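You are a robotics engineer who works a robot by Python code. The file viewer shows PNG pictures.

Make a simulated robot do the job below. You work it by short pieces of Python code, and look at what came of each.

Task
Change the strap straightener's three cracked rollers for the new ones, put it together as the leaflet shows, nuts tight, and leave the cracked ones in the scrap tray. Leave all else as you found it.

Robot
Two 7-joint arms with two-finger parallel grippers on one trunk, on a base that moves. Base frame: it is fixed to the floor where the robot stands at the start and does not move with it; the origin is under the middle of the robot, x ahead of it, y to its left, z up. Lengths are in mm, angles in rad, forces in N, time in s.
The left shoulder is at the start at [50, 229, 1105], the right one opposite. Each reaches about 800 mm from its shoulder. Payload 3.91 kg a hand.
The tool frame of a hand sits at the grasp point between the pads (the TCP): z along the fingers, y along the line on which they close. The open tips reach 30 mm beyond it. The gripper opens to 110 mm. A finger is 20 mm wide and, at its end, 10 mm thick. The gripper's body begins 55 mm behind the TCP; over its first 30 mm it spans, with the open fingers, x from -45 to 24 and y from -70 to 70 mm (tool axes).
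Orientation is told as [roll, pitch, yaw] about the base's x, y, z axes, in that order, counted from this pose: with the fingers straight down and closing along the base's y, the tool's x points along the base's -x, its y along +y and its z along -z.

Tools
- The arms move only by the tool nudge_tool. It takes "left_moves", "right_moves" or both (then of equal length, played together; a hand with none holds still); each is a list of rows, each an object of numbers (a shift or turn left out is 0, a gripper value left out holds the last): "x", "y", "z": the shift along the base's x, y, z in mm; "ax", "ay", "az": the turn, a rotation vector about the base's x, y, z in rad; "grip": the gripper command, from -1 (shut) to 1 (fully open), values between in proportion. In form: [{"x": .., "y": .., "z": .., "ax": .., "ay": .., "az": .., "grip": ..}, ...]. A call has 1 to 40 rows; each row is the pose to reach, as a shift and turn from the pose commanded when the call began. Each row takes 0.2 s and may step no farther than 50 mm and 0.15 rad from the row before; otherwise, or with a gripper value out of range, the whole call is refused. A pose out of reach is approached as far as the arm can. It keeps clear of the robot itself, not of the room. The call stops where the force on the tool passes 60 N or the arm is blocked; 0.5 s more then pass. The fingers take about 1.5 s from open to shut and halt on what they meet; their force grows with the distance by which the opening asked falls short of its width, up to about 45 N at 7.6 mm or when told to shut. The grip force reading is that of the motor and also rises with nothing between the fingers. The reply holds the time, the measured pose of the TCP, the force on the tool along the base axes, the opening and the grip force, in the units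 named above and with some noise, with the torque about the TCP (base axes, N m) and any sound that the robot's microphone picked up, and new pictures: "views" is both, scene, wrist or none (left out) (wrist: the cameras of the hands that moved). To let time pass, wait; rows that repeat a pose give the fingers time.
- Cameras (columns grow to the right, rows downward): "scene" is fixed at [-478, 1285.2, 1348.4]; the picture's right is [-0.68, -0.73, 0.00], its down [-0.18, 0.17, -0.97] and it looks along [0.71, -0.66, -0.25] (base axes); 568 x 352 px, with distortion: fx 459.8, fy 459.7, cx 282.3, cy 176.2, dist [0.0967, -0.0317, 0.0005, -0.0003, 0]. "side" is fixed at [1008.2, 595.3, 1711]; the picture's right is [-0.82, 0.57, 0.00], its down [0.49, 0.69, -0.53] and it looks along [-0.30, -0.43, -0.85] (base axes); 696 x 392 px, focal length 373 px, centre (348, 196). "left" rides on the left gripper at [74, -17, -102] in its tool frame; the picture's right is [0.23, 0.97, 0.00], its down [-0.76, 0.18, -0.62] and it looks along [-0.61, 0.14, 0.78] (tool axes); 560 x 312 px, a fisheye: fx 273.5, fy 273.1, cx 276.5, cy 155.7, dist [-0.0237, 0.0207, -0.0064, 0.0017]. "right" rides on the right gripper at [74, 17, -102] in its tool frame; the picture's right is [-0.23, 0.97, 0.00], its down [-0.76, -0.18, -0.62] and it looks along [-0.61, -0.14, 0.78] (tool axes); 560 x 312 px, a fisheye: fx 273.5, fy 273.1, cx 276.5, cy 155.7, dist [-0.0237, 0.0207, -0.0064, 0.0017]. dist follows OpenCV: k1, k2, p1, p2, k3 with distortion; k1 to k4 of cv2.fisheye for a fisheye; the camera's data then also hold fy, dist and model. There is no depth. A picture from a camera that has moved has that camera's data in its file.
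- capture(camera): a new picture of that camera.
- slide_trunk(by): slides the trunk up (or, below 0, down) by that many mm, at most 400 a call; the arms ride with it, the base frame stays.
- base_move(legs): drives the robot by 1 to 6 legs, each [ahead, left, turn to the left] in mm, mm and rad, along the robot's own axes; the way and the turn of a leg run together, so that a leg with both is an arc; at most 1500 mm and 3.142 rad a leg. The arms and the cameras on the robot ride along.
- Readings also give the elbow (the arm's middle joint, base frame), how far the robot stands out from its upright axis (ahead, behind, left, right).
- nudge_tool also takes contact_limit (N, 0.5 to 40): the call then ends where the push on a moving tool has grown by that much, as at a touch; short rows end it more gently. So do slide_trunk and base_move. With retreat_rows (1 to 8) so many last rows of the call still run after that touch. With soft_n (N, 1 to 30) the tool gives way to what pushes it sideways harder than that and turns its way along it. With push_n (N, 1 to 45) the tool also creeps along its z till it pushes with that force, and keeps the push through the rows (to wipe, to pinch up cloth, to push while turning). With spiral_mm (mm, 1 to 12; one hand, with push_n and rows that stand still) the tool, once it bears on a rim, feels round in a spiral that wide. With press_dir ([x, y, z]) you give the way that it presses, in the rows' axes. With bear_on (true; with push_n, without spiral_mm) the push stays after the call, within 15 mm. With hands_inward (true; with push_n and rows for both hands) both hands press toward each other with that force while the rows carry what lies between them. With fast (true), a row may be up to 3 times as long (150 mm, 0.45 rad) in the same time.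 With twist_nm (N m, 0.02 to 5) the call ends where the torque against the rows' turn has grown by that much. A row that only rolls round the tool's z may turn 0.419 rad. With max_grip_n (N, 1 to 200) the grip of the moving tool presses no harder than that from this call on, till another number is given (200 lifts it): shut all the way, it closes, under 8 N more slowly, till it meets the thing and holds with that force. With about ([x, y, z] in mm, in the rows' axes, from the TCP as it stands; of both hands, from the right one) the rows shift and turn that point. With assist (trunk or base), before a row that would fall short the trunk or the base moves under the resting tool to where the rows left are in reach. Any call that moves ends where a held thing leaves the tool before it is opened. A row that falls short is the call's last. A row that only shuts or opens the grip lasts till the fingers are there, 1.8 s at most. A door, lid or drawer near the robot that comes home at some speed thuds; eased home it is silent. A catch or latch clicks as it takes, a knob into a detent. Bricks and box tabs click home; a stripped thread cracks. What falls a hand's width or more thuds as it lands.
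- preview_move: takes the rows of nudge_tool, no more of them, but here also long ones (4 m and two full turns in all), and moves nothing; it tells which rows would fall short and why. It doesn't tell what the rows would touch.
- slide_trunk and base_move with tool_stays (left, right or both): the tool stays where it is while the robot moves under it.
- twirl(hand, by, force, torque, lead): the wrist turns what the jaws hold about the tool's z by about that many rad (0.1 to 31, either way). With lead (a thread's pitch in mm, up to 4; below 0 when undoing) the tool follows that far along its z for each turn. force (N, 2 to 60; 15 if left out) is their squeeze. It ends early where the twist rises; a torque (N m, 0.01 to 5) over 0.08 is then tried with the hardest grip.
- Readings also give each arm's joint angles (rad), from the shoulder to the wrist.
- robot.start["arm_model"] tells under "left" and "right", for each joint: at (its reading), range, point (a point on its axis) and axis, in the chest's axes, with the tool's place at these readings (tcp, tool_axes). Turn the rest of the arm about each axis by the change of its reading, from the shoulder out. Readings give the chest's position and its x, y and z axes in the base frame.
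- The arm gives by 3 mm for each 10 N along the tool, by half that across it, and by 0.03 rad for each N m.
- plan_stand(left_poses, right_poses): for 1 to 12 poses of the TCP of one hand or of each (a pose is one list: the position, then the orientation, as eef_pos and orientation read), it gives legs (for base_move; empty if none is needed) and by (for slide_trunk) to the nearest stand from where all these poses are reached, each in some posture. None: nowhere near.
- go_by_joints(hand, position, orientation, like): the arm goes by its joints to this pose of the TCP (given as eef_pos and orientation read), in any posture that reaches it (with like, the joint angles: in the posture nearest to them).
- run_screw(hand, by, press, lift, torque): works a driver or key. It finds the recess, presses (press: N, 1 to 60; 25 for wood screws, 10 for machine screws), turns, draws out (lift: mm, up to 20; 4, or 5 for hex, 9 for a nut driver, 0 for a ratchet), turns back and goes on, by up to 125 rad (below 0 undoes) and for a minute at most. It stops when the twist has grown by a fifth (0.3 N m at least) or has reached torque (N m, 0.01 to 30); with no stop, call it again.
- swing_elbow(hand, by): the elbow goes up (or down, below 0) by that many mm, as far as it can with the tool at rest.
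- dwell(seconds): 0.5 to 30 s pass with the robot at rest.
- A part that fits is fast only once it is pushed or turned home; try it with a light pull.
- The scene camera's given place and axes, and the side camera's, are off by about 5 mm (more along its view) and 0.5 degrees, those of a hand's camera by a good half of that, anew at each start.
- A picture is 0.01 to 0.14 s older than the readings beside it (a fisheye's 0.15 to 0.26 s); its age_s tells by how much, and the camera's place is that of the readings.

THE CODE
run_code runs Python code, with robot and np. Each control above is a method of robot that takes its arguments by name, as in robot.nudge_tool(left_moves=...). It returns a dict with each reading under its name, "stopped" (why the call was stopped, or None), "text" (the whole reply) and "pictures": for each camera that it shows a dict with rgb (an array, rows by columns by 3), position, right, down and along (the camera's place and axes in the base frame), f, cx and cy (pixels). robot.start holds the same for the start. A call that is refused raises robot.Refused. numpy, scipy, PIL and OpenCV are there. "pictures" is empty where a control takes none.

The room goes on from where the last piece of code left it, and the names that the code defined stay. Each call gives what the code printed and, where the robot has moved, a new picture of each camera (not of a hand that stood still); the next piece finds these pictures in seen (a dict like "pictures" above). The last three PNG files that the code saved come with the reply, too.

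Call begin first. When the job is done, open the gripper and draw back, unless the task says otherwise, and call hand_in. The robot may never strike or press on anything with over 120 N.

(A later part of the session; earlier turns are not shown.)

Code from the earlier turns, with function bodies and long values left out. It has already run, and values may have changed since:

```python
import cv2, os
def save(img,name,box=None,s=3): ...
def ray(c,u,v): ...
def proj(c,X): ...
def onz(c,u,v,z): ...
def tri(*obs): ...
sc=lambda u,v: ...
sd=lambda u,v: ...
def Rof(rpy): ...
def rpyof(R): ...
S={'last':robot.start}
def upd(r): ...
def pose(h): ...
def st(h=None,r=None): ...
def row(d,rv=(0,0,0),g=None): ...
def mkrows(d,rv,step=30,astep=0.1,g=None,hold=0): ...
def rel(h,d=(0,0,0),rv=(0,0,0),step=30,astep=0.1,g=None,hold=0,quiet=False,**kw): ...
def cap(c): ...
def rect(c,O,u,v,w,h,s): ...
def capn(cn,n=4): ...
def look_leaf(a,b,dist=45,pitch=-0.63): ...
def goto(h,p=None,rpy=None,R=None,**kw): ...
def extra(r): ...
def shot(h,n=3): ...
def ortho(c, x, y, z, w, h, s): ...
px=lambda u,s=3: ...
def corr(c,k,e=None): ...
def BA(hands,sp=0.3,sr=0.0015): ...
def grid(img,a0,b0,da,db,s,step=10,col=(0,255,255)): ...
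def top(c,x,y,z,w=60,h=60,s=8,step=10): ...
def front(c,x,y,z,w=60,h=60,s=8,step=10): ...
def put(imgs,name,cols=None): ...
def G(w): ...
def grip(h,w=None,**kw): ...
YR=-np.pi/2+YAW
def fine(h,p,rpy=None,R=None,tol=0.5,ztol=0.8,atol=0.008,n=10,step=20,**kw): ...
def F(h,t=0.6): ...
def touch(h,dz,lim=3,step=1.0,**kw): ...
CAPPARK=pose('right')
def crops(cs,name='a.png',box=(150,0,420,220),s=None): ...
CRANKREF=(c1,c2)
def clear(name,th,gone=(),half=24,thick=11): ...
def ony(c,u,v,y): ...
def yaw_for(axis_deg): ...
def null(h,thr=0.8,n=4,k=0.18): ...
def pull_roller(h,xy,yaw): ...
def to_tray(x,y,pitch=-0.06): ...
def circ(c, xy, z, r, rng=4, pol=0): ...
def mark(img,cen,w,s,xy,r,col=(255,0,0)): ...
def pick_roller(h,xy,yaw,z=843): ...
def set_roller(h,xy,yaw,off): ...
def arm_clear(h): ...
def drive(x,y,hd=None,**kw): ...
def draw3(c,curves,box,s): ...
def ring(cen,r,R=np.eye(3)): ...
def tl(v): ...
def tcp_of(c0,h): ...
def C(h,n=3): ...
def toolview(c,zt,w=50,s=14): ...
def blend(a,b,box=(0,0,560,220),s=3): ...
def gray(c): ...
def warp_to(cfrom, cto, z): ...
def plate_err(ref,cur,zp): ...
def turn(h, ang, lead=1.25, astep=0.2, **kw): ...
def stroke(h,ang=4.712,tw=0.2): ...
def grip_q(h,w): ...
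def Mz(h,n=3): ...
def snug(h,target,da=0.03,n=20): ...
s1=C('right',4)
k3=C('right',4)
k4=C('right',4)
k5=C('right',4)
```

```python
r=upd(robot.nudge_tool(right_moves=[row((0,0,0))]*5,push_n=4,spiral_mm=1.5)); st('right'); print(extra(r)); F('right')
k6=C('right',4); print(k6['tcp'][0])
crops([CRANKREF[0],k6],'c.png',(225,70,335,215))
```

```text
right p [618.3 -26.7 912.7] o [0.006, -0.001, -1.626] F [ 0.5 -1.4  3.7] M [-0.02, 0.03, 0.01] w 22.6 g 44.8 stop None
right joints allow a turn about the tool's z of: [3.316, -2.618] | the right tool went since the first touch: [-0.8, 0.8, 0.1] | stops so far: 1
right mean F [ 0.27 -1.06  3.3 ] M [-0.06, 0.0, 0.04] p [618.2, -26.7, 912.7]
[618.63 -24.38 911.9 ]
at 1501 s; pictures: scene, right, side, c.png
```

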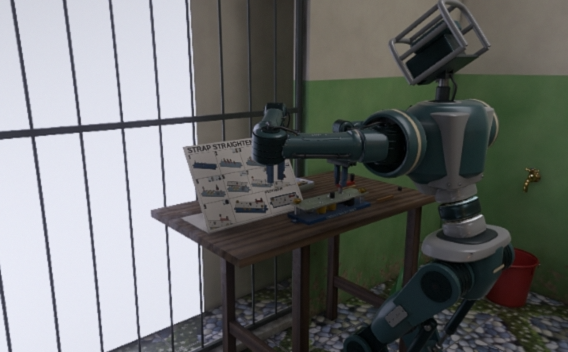

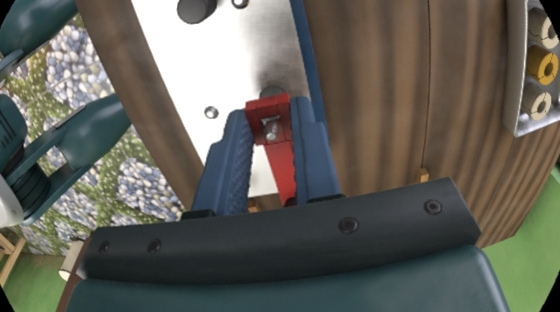

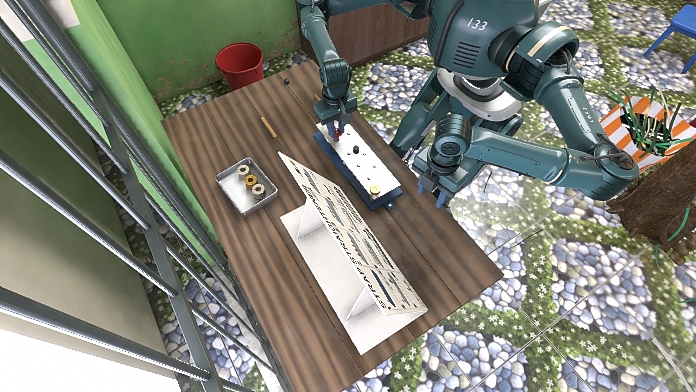

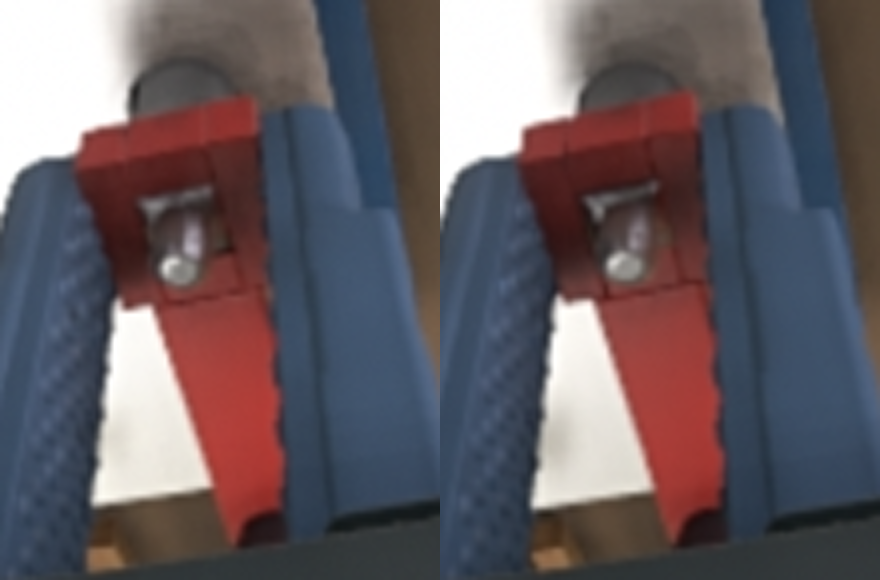

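```python
r=upd(robot.nudge_tool(right_moves=[row((0,0,0),(0,0,0.008))]*8,push_n=10)); st('right'); print(extra(r)); F('right')
rel('right',(0,0,2.5),hold=2); F('right')
grip('right',42)
k7=C('right',4)
rel('right',(0,0,30),step=8,hold=1)
k8=C('right',4)
crops([CRANKREF[0],k7,k8],'c.png',(225,60,335,215))
put([top(k8,618,-60,890,130,60,8,10)],'a.png')
```

```text
right p [618.5 -26.6 912.6] o [0.003, -0.005, -1.612] F [-0.6 -3.4  8.5] M [-0.14, 0.03, 0.01] w 22.6 g 44.3 stop None
right joints allow a turn about the tool's z of: [3.316, -2.618] | stops so far: 1
right mean F [-1.19 -3.13  9.03] M [-0.14, 0.05, -0.01] p [618.5, -26.6, 912.6]
right p [618.2 -26.6 912.7] o [0.005, -0.003, -1.612] F [ 0.6 -1.7  4.2] M [-0.07, -0.05, -0.01] w 22.6 g 45.4 stop None
right mean F [ 0.61 -1.61  4.91] M [-0.06, -0.01, -0.03] p [618.1, -26.6, 912.7]
right p [618.  -26.7 912.8] o [0.003, -0.003, -1.612] F [0.1 0.1 0.4] M [-0.02, 0.01, 0.01] w 41.7 g 0.1 stop None
right p [617.7 -25.7 939.7] o [-0.004, 0.001, -1.614] F [ 0.2 -0.1  0.1] M [-0.02, 0.04, 0.02] w 41.7 g 0.1 stop None
at 1508 s; pictures: scene, right, side, c.png, a.png
```

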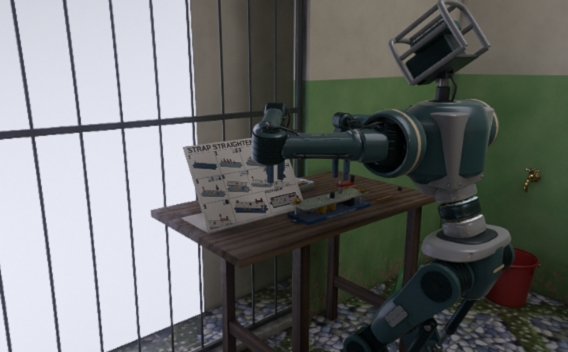

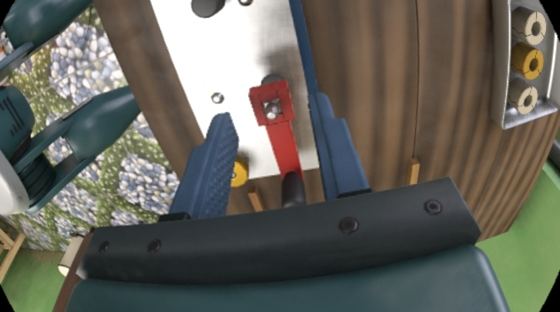

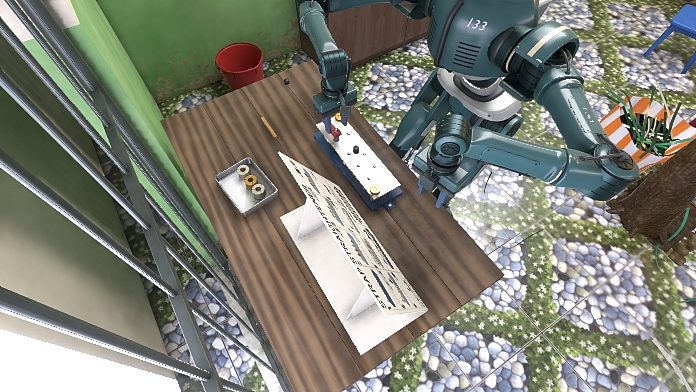

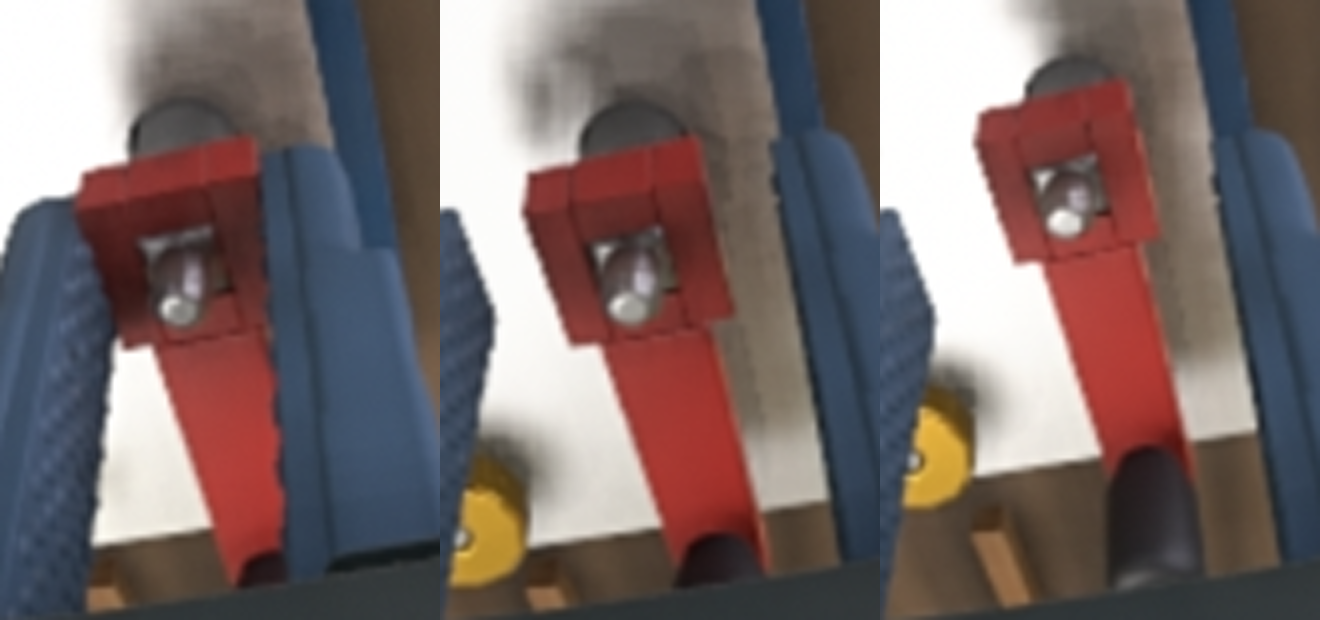

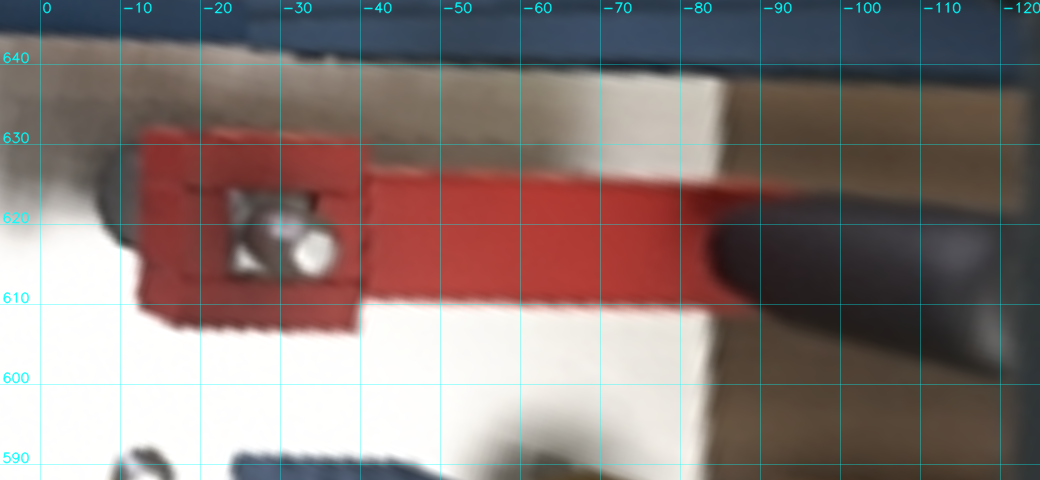

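```python
goto('right',(None,None,1000),step=20)
goto('right',(590.6,-385.4,1000),R=CAPPARK[1],step=30)
fine('right',(590.6,-385.4,865),R=CAPPARK[1])
q1=C('right',4); print(q1['tcp'][0])
put([top(q1,590,-385,812,56,56,10,5),toolview(q1,53,56,10)],'a.png')
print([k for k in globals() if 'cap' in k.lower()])
```

```text
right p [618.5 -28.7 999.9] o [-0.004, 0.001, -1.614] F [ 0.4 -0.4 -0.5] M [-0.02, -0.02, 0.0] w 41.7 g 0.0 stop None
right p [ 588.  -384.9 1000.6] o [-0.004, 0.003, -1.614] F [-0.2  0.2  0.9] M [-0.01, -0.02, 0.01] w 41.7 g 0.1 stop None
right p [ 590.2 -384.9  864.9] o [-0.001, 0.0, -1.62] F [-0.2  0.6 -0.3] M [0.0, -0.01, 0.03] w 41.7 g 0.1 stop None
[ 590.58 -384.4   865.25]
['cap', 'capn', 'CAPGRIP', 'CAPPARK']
at 1518 s; pictures: scene, right, side, a.png
```

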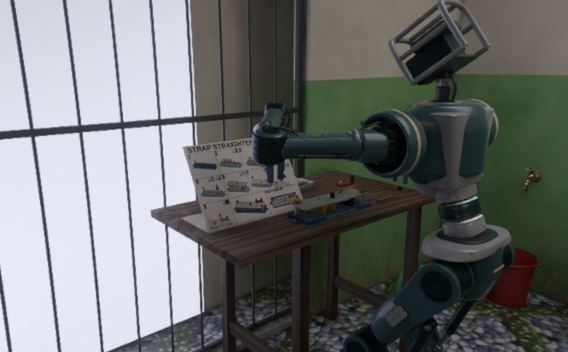

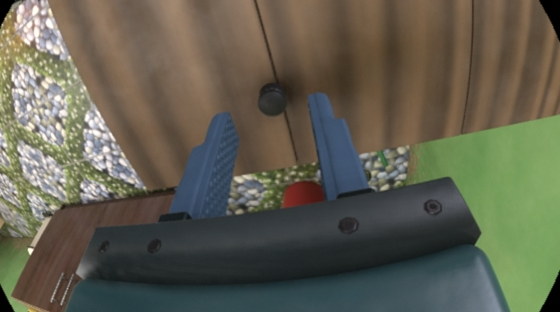

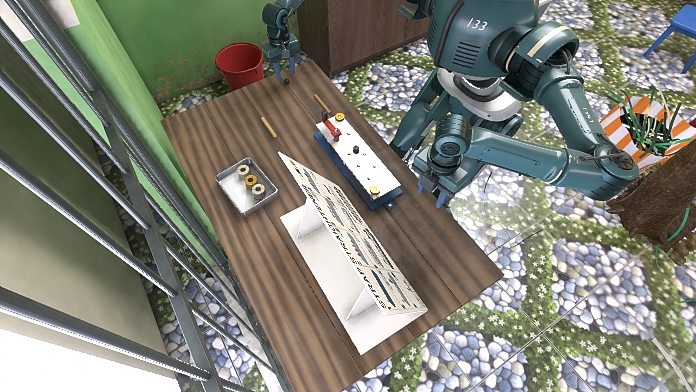

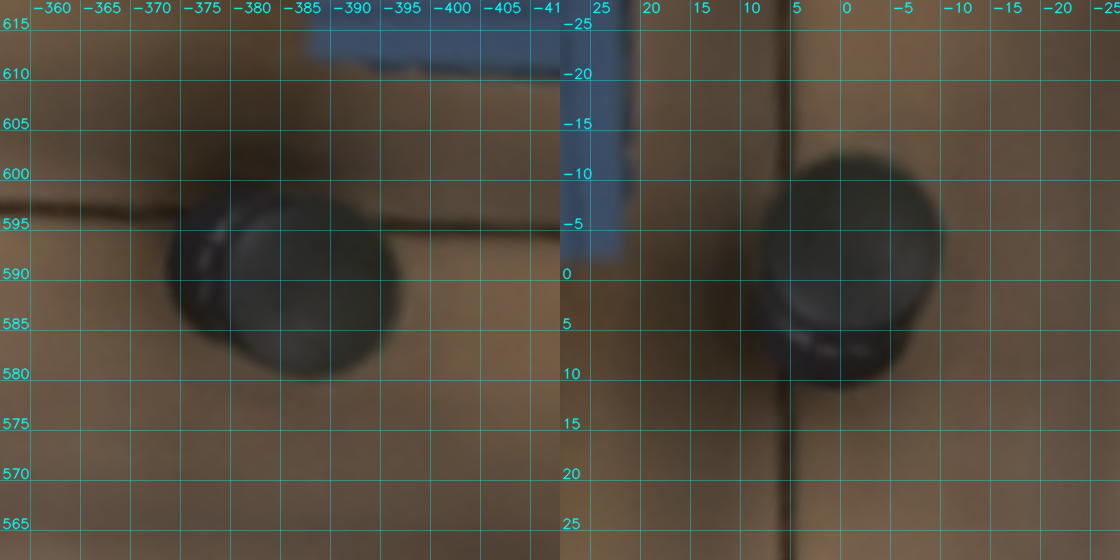

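```python
rel('right',(-0.5,-1.0,832.6-865),step=6,hold=1,contact_limit=4)
q2=C('right',4); print(q2['tcp'][0])
z0=q2['tcp'][0][2]
def br(im,g=2.2): return np.clip(im.astype(float)*g,0,255).astype(np.uint8)
put([br(toolview(q2,z0-800,40,10)),br(toolview(q2,z0-815,40,10)),br(toolview(q1,q1['tcp'][0][2]-815,40,10))],'a.png')
```

```text
right p [ 589.9 -386.7  832. ] o [-0.003, 0.0, -1.62] F [-1.2  0.8 -0.2] M [0.0, -0.02, 0.01] w 41.7 g 0.1 stop None
[ 590.34 -384.39  831.83]
at 1520 s; pictures: scene, right, side, a.png
```

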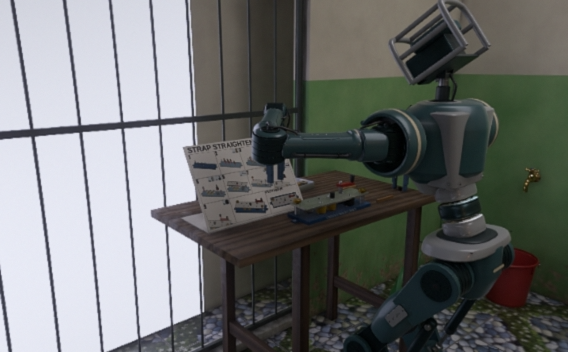

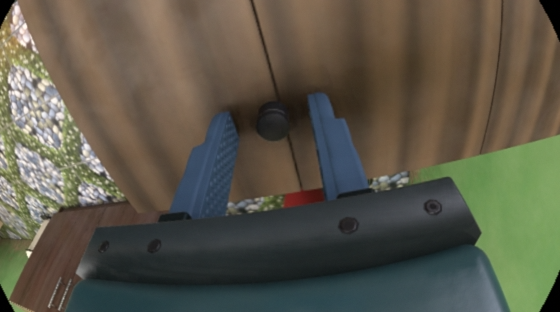

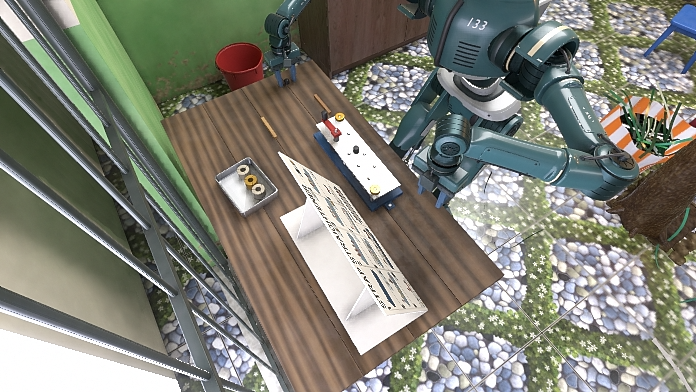

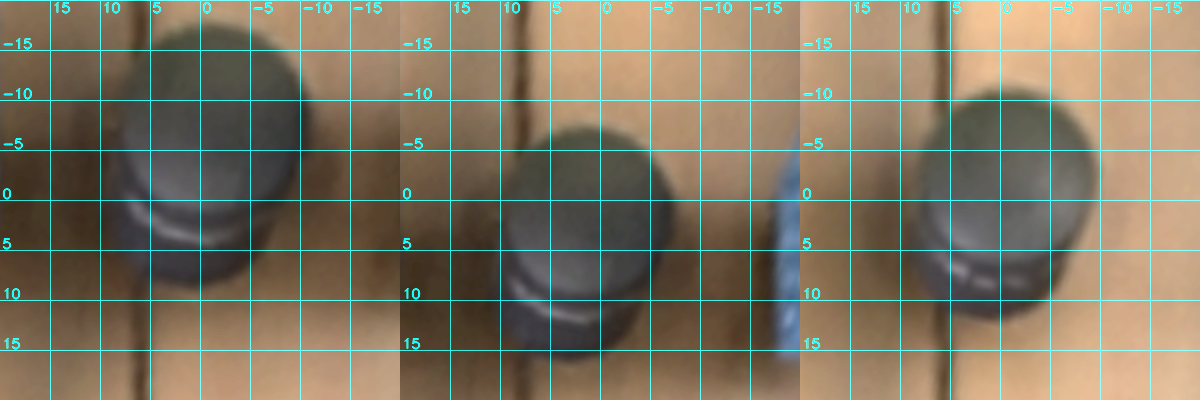

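```python
rel('right',(0.3,0.3,0.5),hold=1,quiet=True)
grip('right',None,max_grip_n=35); F('right')
rel('right',(0,0,30),step=6,hold=1)
q3=C('right',4)
put([br(toolview(q3,17,40,12)),br(toolview(q3,32,40,12))],'a.png')
goto('right',(None,None,1000),step=25)
goto('right',(618.4,-27.5,1000),rpy=(0,0,YR),step=30)
fine('right',(618.4,-27.5,945),rpy=(0,0,YR),contact_limit=3)
q4=C('right',4); print(q4['tcp'][0])
crops([k8,q4],'c.png',(225,50,335,170))
```

```text
right p [ 589.3 -385.5  833.5] o [-0.006, 0.006, -1.62] F [ 0.6 -0.1 -0.4] M [0.0, -0.02, 0.01] w 17.0 g 31.1 stop None
right mean F [-0.04 -0.02  0.01] M [0.03, 0.0, 0.01] p [589.4, -385.5, 833.5]
right p [ 589.5 -387.3  863.3] o [-0.005, 0.007, -1.621] F [-0.2  0.1 -0.5] M [0.04, -0.01, -0.03] w 17.0 g 31.1 stop None
right p [ 588.6 -385.7  999.5] o [-0.005, 0.007, -1.621] F [-0.6 -0.1  0.4] M [0.0, 0.04, -0.03] w 17.0 g 30.8 stop None
right p [618.7 -27.9 999.7] o [0.001, -0.003, -1.613] F [-0.3  0.2  0.8] M [0.02, -0.02, -0.03] w 17.0 g 31.2 stop None
right p [617.  -27.6 945.9] o [-0.003, 0.003, -1.617] F [-0.2  0.   0.2] M [0.0, -0.03, -0.01] w 17.0 g 31.1 stop None
OFF 1.7 right joints allow a turn about the tool's z of: [3.316, -2.618] | stops so far: 1
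[618.88 -26.41 944.34]
at 1537 s; pictures: scene, right, side, a.png, c.png
```

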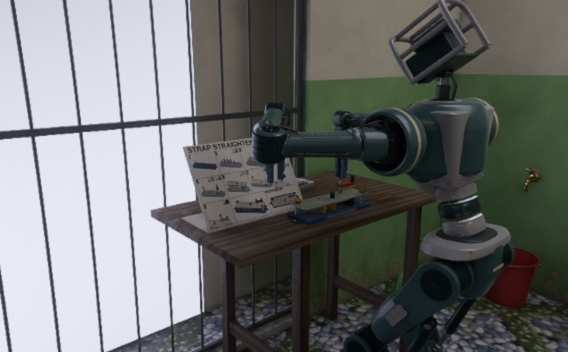

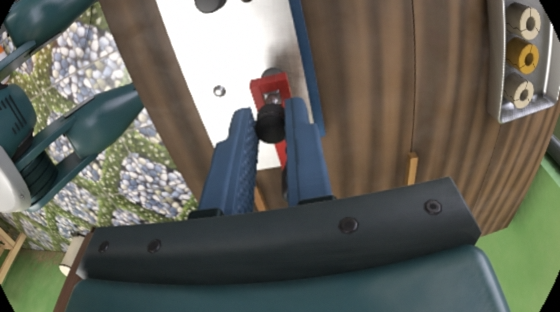

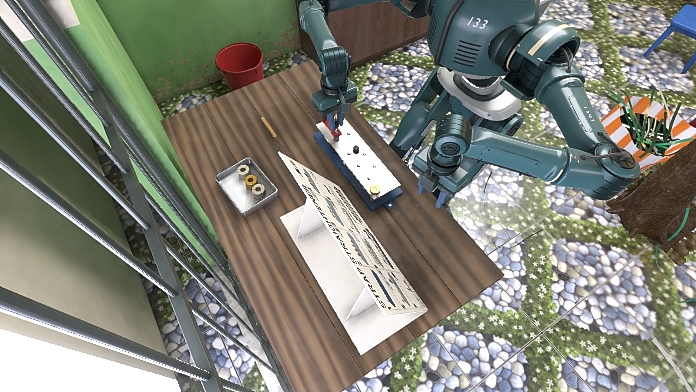

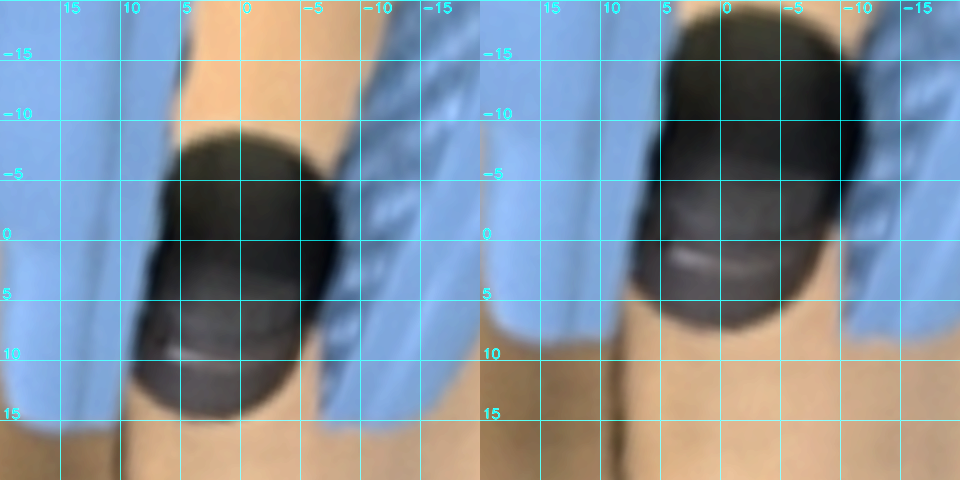

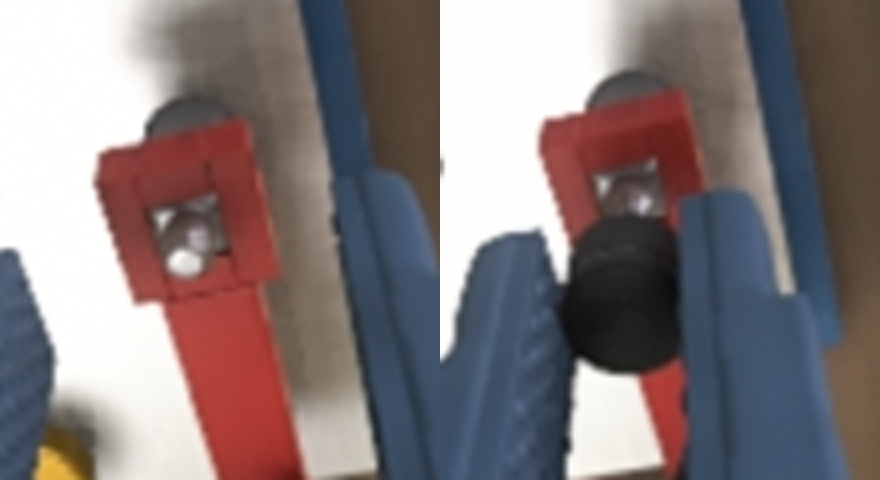

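```python
put([toolview(q4,q4['tcp'][0][2]-890,36,12),toolview(k8,k8['tcp'][0][2]-890,36,12),toolview(k7,k7['tcp'][0][2]-890,36,12),
     br(toolview(q4,17,36,12)),toolview(k8,k8['tcp'][0][2]-900,36,12),toolview(k7,k7['tcp'][0][2]-900,36,12)],'a.png',3)
print(k7['tcp'][0],k8['tcp'][0])
```

```text
[619.04 -26.55 912.58] [620.01 -24.8  939.08]
at 1537 s; pictures: a.png
```

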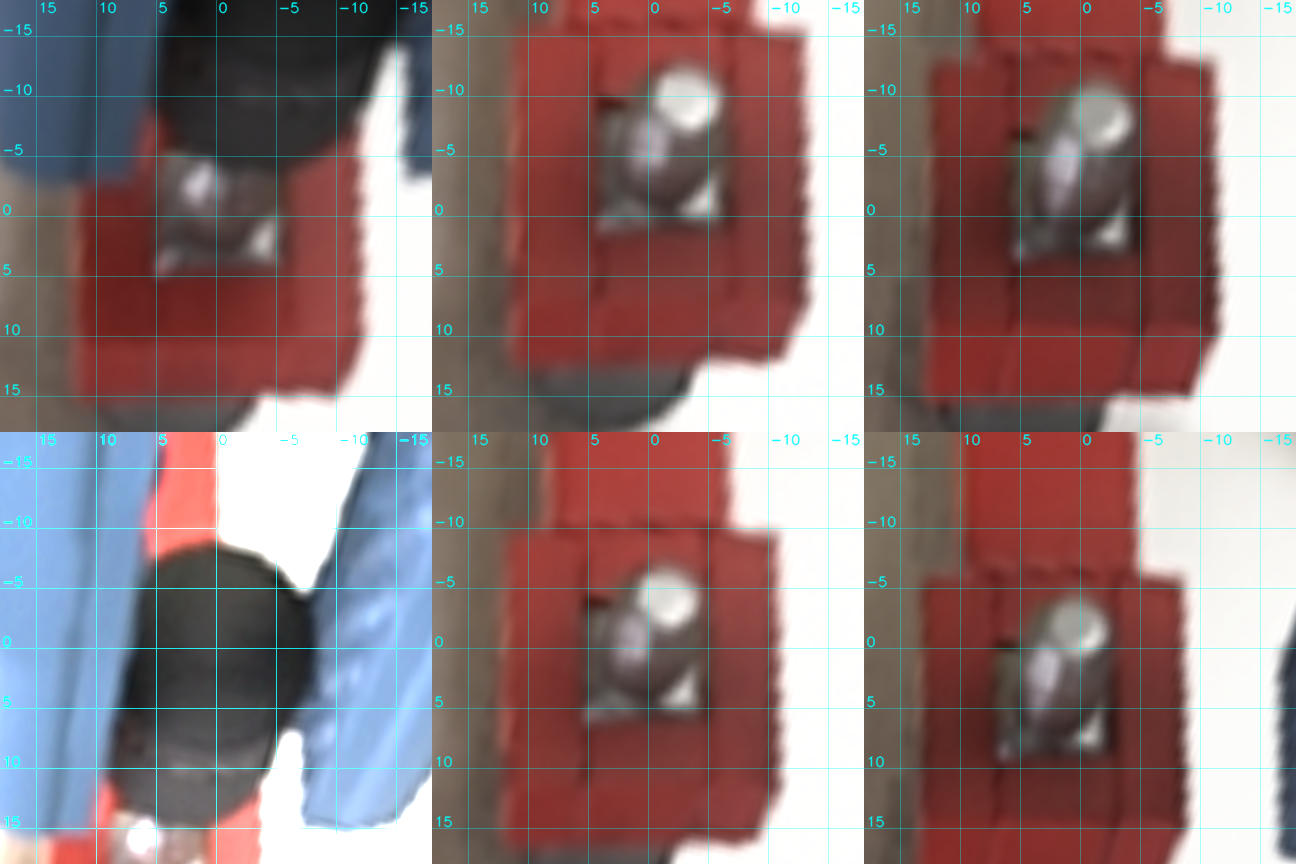

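```python
rel('right',(-0.3,0,-6),step=3,hold=1,contact_limit=3)
touch('right',18,3); F('right')
q5=C('right',4); print(q5['tcp'][0])
put([toolview(q5,q5['tcp'][0][2]-890,40,12),br(toolview(q5,17,40,12))],'a.png')
```

```text
right p [617.8 -28.  939. ] o [-0.003, 0.003, -1.617] F [-0.4  0.3 -0.4] M [0.02, 0.01, 0.0] w 17.0 g 31.4 stop None
right p [617.7 -27.6 923.7] o [-0.003, 0.003, -1.617] F [-0.2  0.7  0.9] M [0.0, 0.0, -0.01] w 17.0 g 30.9 stop stopped in row 18 (right hand): the force on the tool changed by as much as was asked; the commanded pose now lies on the row's line, as far along as the tool got
right mean F [0.23 0.23 0.24] M [0.03, 0.0, -0.01] p [617.7, -27.5, 923.7]
[618.91 -25.72 922.44]
at 1543 s; pictures: scene, right, side, a.png
```

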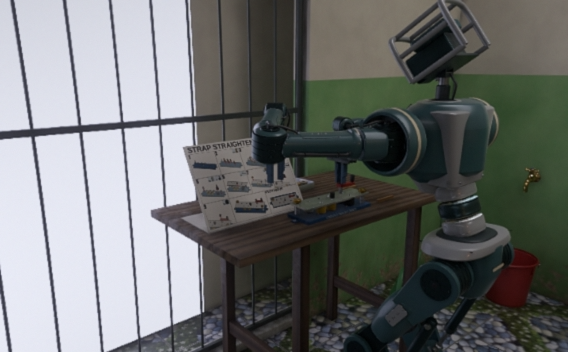

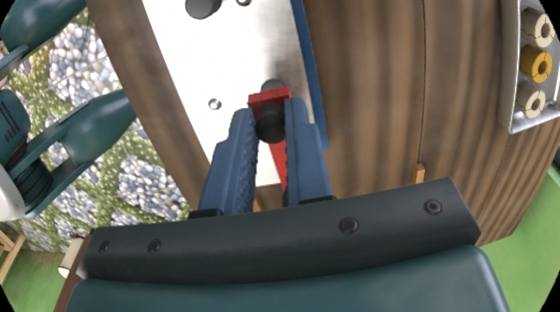

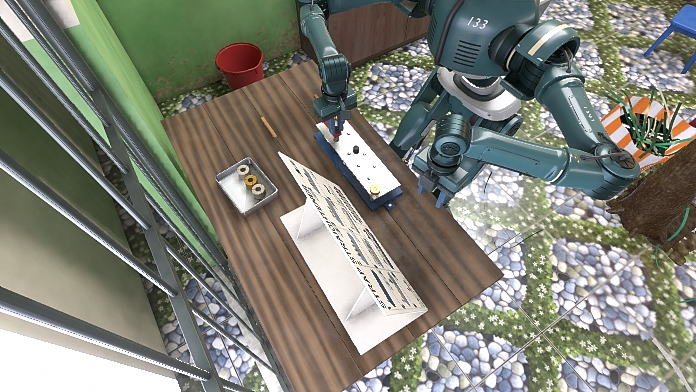

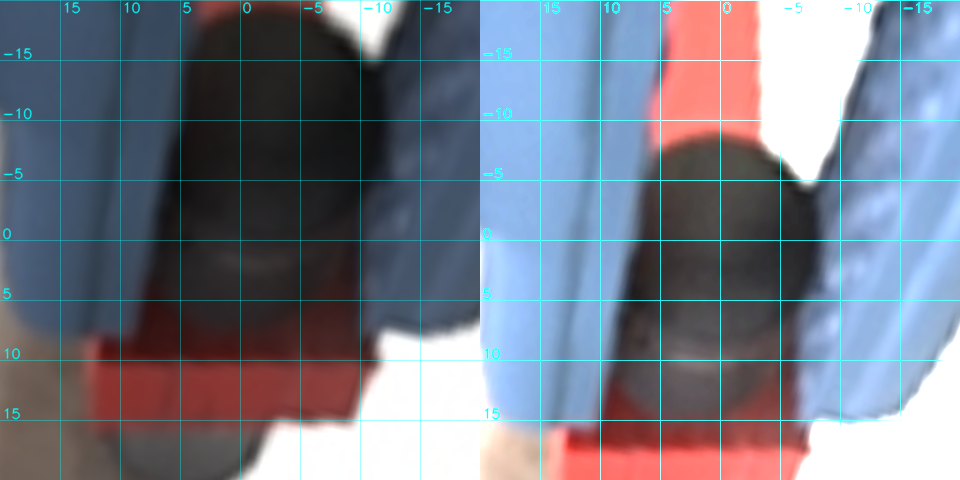

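```python
print(S['last']['text'][-400:])
r=upd(robot.nudge_tool(right_moves=[row((0,0,0))]*10,push_n=12)); st('right'); print(extra(r)); F('right')
```

```text
width: 17.0
right_grasp_force: 30.6
right_joint angles: [1.422, 0.454, -1.454, 1.716, -1.693, 1.639, -0.278]
right_elbow: [505.0, -303.8, 1095.4]
trunk travel left (down, up): [-355.0, 148.0]
robot x, y, heading: [170.7, 43.0, -0.005]
stands out: [505.0, 295.0, 561.0, 406.0]
chest position: [170.1, 42.4, 1134.6]
chest axes: [[1.0, -0.0024, 0.0], [0.0024, 1.0, 0.0], [0.0, 0.0, 1.0]]
stops so far: 1
right p [617.7 -27.4 923.4] o [0.002, 0.007, -1.616] F [ 0.5  0.5 11.7] M [0.0, 0.03, -0.01] w 17.0 g 31.5 stop None
right joints allow a turn about the tool's z of: [3.316, -2.618] | heard: snap | stops so far: 1
right mean F [ 0.46 -0.09 11.39] M [0.02, 0.01, 0.02] p [617.7, -27.4, 923.4]
at 1546 s; pictures: scene, side
```

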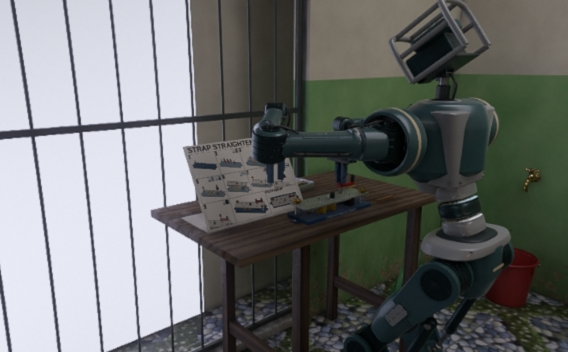

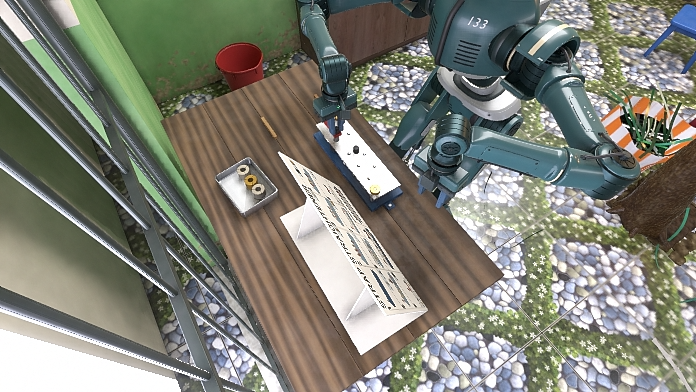

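```python
for i in range(14):
    rel('right',(0,0,1.0 if i<3 else 0.5),hold=1,quiet=True)
    r=upd(robot.dwell(seconds=0.6)); f=r['right_mean force']; e=extra(r)
    print(i,f,r['right_eef_pos'],e[e.index('heard'):] if 'heard' in e else '')
    if f[2]<-2.5: break
```

```text
0 [0.4, 0.69, 9.19] [617.7, -27.4, 923.5] 
1 [0.84, 0.7, 7.4] [617.7, -27.4, 923.5] 
2 [0.01, -0.24, 6.0] [618.0, -27.1, 923.8] 
3 [-0.18, -0.3, 5.78] [618.0, -27.1, 923.8] 
4 [-0.01, -0.38, 6.18] [618.0, -27.1, 923.8] 
5 [0.03, -0.23, 3.89] [618.7, -26.4, 923.6] 
6 [-0.6, -0.2, 3.91] [618.7, -26.4, 923.6] 
7 [0.84, 0.56, 3.7] [618.4, -26.7, 923.6] 
8 [0.73, -0.07, 2.22] [618.6, -26.5, 923.6] 
9 [0.74, 0.32, 2.39] [618.6, -26.5, 923.6] 
10 [0.33, 0.7, 0.0] [616.7, -27.1, 923.4] 
11 [0.01, -0.05, -1.6] [616.8, -27.1, 923.9] 
12 [0.0, -0.12, -1.12] [616.8, -27.0, 923.9] 
13 [0.05, 0.34, -1.64] [616.7, -27.7, 924.3]
at 1562 s; pictures: scene, side
```

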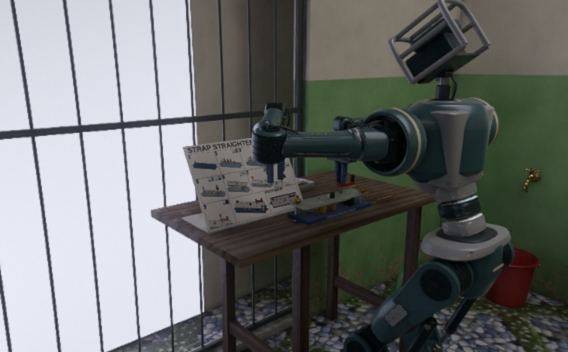

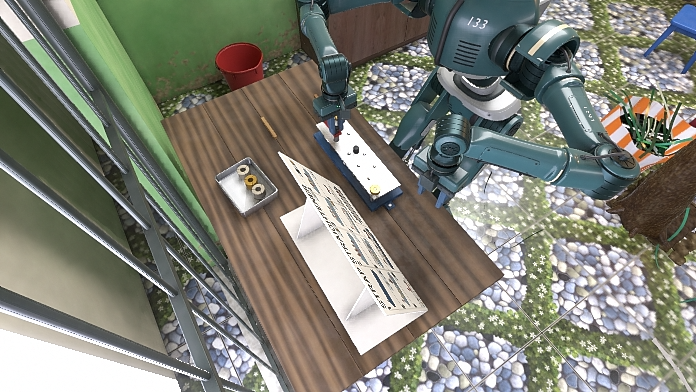

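```python
for i in range(4):
    rel('right',(0,0,0.5),hold=1,quiet=True); e0=extra(S['last'])
    r=upd(robot.dwell(seconds=0.6)); f=r['right_mean force']; e=e0+extra(r)
    print(i,f,r['right_eef_pos'],e[e.index('heard'):] if 'heard' in e else '')
    if f[2]<-2.7: break
r=upd(robot.nudge_tool(right_moves=[row((0,0,0))]*10,push_n=14)); st('right'); print(extra(r)); F('right')
rel('right',(0,0,4),step=1,hold=1); print(extra(S['last'])); F('right')
```

```text
0 [1.02, 0.63, -1.8] [616.1, -27.8, 925.7] 
1 [0.64, 0.52, -2.07] [616.3, -27.7, 926.1] 
2 [0.13, 0.08, -2.0] [618.1, -28.6, 926.6] 
3 [0.07, 0.09, -3.04] [618.2, -28.5, 926.6] 
right p [618.2 -26.8 924.7] o [0.006, 0.005, -1.616] F [-1.7 -1.3 15. ] M [-0.05, 0.03, 0.01] w 17.0 g 30.8 stop None
right joints allow a turn about the tool's z of: [3.316, -2.618] | stops so far: 1
right mean F [-0.68 -1.37 14.78] M [-0.1, 0.04, -0.02] p [618.2, -26.8, 924.7]
right p [618.5 -26.7 924.8] o [0.002, 0.004, -1.617] F [-0.9 -0.4  6.5] M [0.02, -0.02, 0.04] w 17.0 g 30.8 stop None
right joints allow a turn about the tool's z of: [3.316, -2.618] | stops so far: 1
right mean F [-0.58 -0.07  6.75] M [-0.02, -0.02, -0.02] p [618.4, -26.8, 924.8]
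at 1571 s; pictures: scene, side
```

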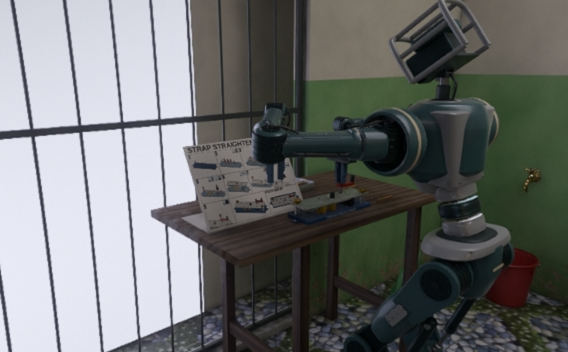

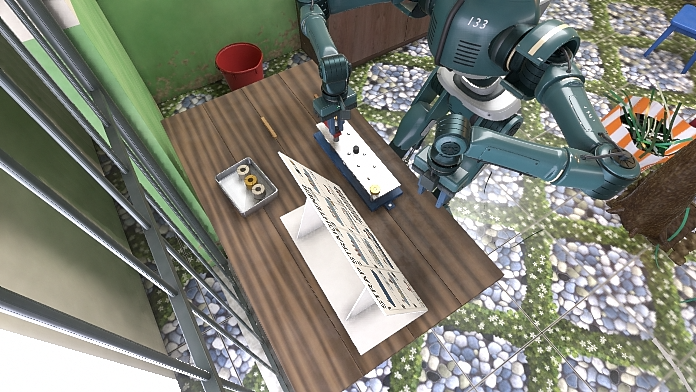

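```python
q6=C('right',4); print(q6['tcp'][0],q5['tcp'][0])
grip('right',42,max_grip_n=200)
q7=C('right',4)
rel('right',(0,0,25),step=6,hold=1)
q8=C('right',4)
crops([q5,q6,q7,q8],'c.png',(190,0,330,170))
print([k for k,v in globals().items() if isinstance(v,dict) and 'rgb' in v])
```

```text
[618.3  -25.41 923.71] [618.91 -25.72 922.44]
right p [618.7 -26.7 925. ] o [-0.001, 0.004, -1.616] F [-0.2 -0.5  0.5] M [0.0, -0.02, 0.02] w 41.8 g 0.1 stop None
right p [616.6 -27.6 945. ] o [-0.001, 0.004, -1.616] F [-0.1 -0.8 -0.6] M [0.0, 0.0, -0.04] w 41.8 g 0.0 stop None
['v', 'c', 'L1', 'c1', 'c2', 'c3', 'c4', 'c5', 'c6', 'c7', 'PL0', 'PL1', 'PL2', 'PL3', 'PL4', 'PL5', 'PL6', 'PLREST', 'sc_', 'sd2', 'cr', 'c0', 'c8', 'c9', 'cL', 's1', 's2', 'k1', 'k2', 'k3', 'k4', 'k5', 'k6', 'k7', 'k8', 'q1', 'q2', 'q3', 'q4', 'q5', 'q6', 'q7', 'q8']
at 1573 s; pictures: scene, right, side, c.png
```

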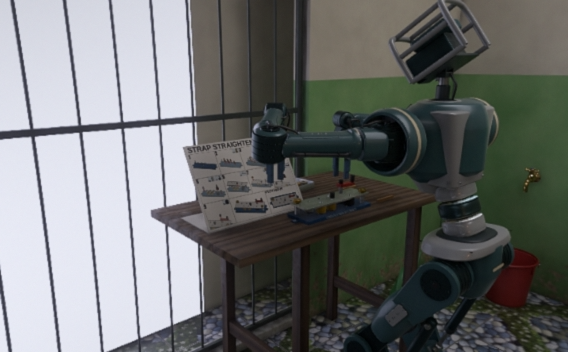

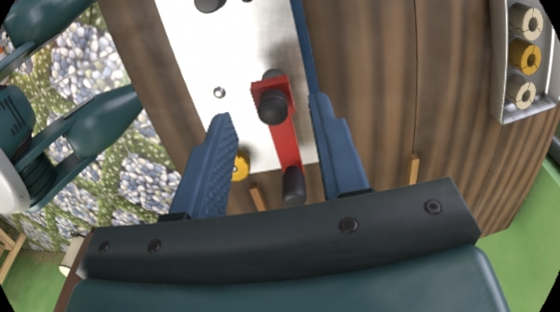

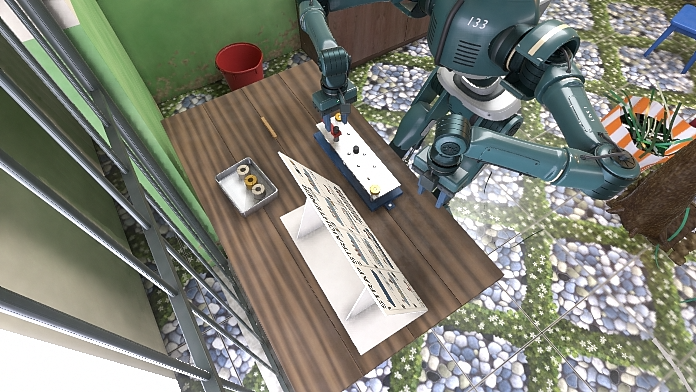

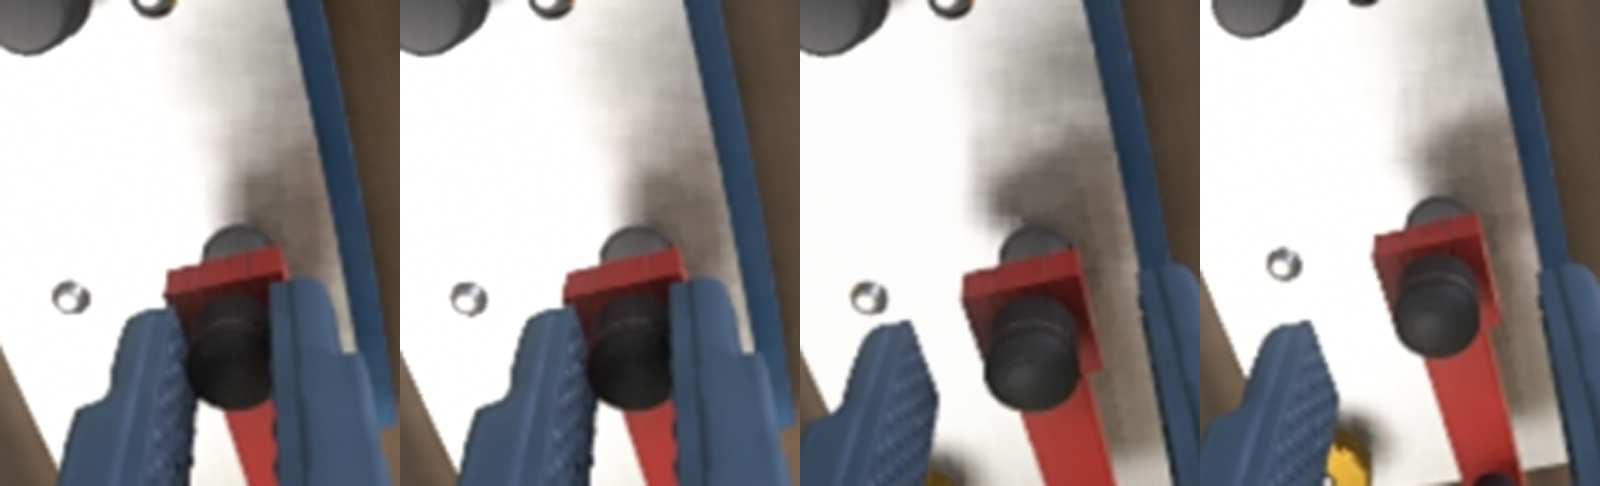

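```python
goto('right',(None,None,1010),step=20)
f1=C('right',4); save(f1,'b.png',(0,0,560,312),2)
goto('right',(520,-260,1030),step=30)
goto('left',(520,330,1030),step=30)
sd=capn('side'); sc=capn('scene')
p0=robot.start['pictures']; print(list(p0))
def cr_(c,box,s):
    return cv2.resize(np.asarray(c['rgb']).astype(np.uint8)[box[1]:box[3],box[0]:box[2]],None,fx=s,fy=s,interpolation=cv2.INTER_CUBIC)
put([cr_(p0['side'],(150,40,520,380),2),cr_(sd,(150,40,520,380),2)],'a.png')
put([cr_(p0['scene'],(150,130,440,270),3),cr_(sc,(150,130,440,270),3)],'c.png',1)
```

```text
right p [ 617.6  -27.4 1009.7] o [-0.001, 0.004, -1.616] F [-0.2  0.6 -0.1] M [-0.03, 0.04, 0.03] w 41.8 g 0.0 stop None
right p [ 521.2 -259.3 1028.4] o [-0.001, 0.006, -1.614] F [ 0.2  0.2 -0.6] M [-0.01, 0.02, -0.03] w 41.8 g 0.1 stop None
left p [ 518.9  331.  1031. ] o [0.005, -0.003, 0.179] F [-0.4 -0.2 -0.4] M [0.0, 0.02, 0.0] w 42.5 g 0.1 stop None
['scene', 'right', 'left', 'side']
at 1578 s; pictures: scene, right, left, side, b.png, a.png, c.png
```

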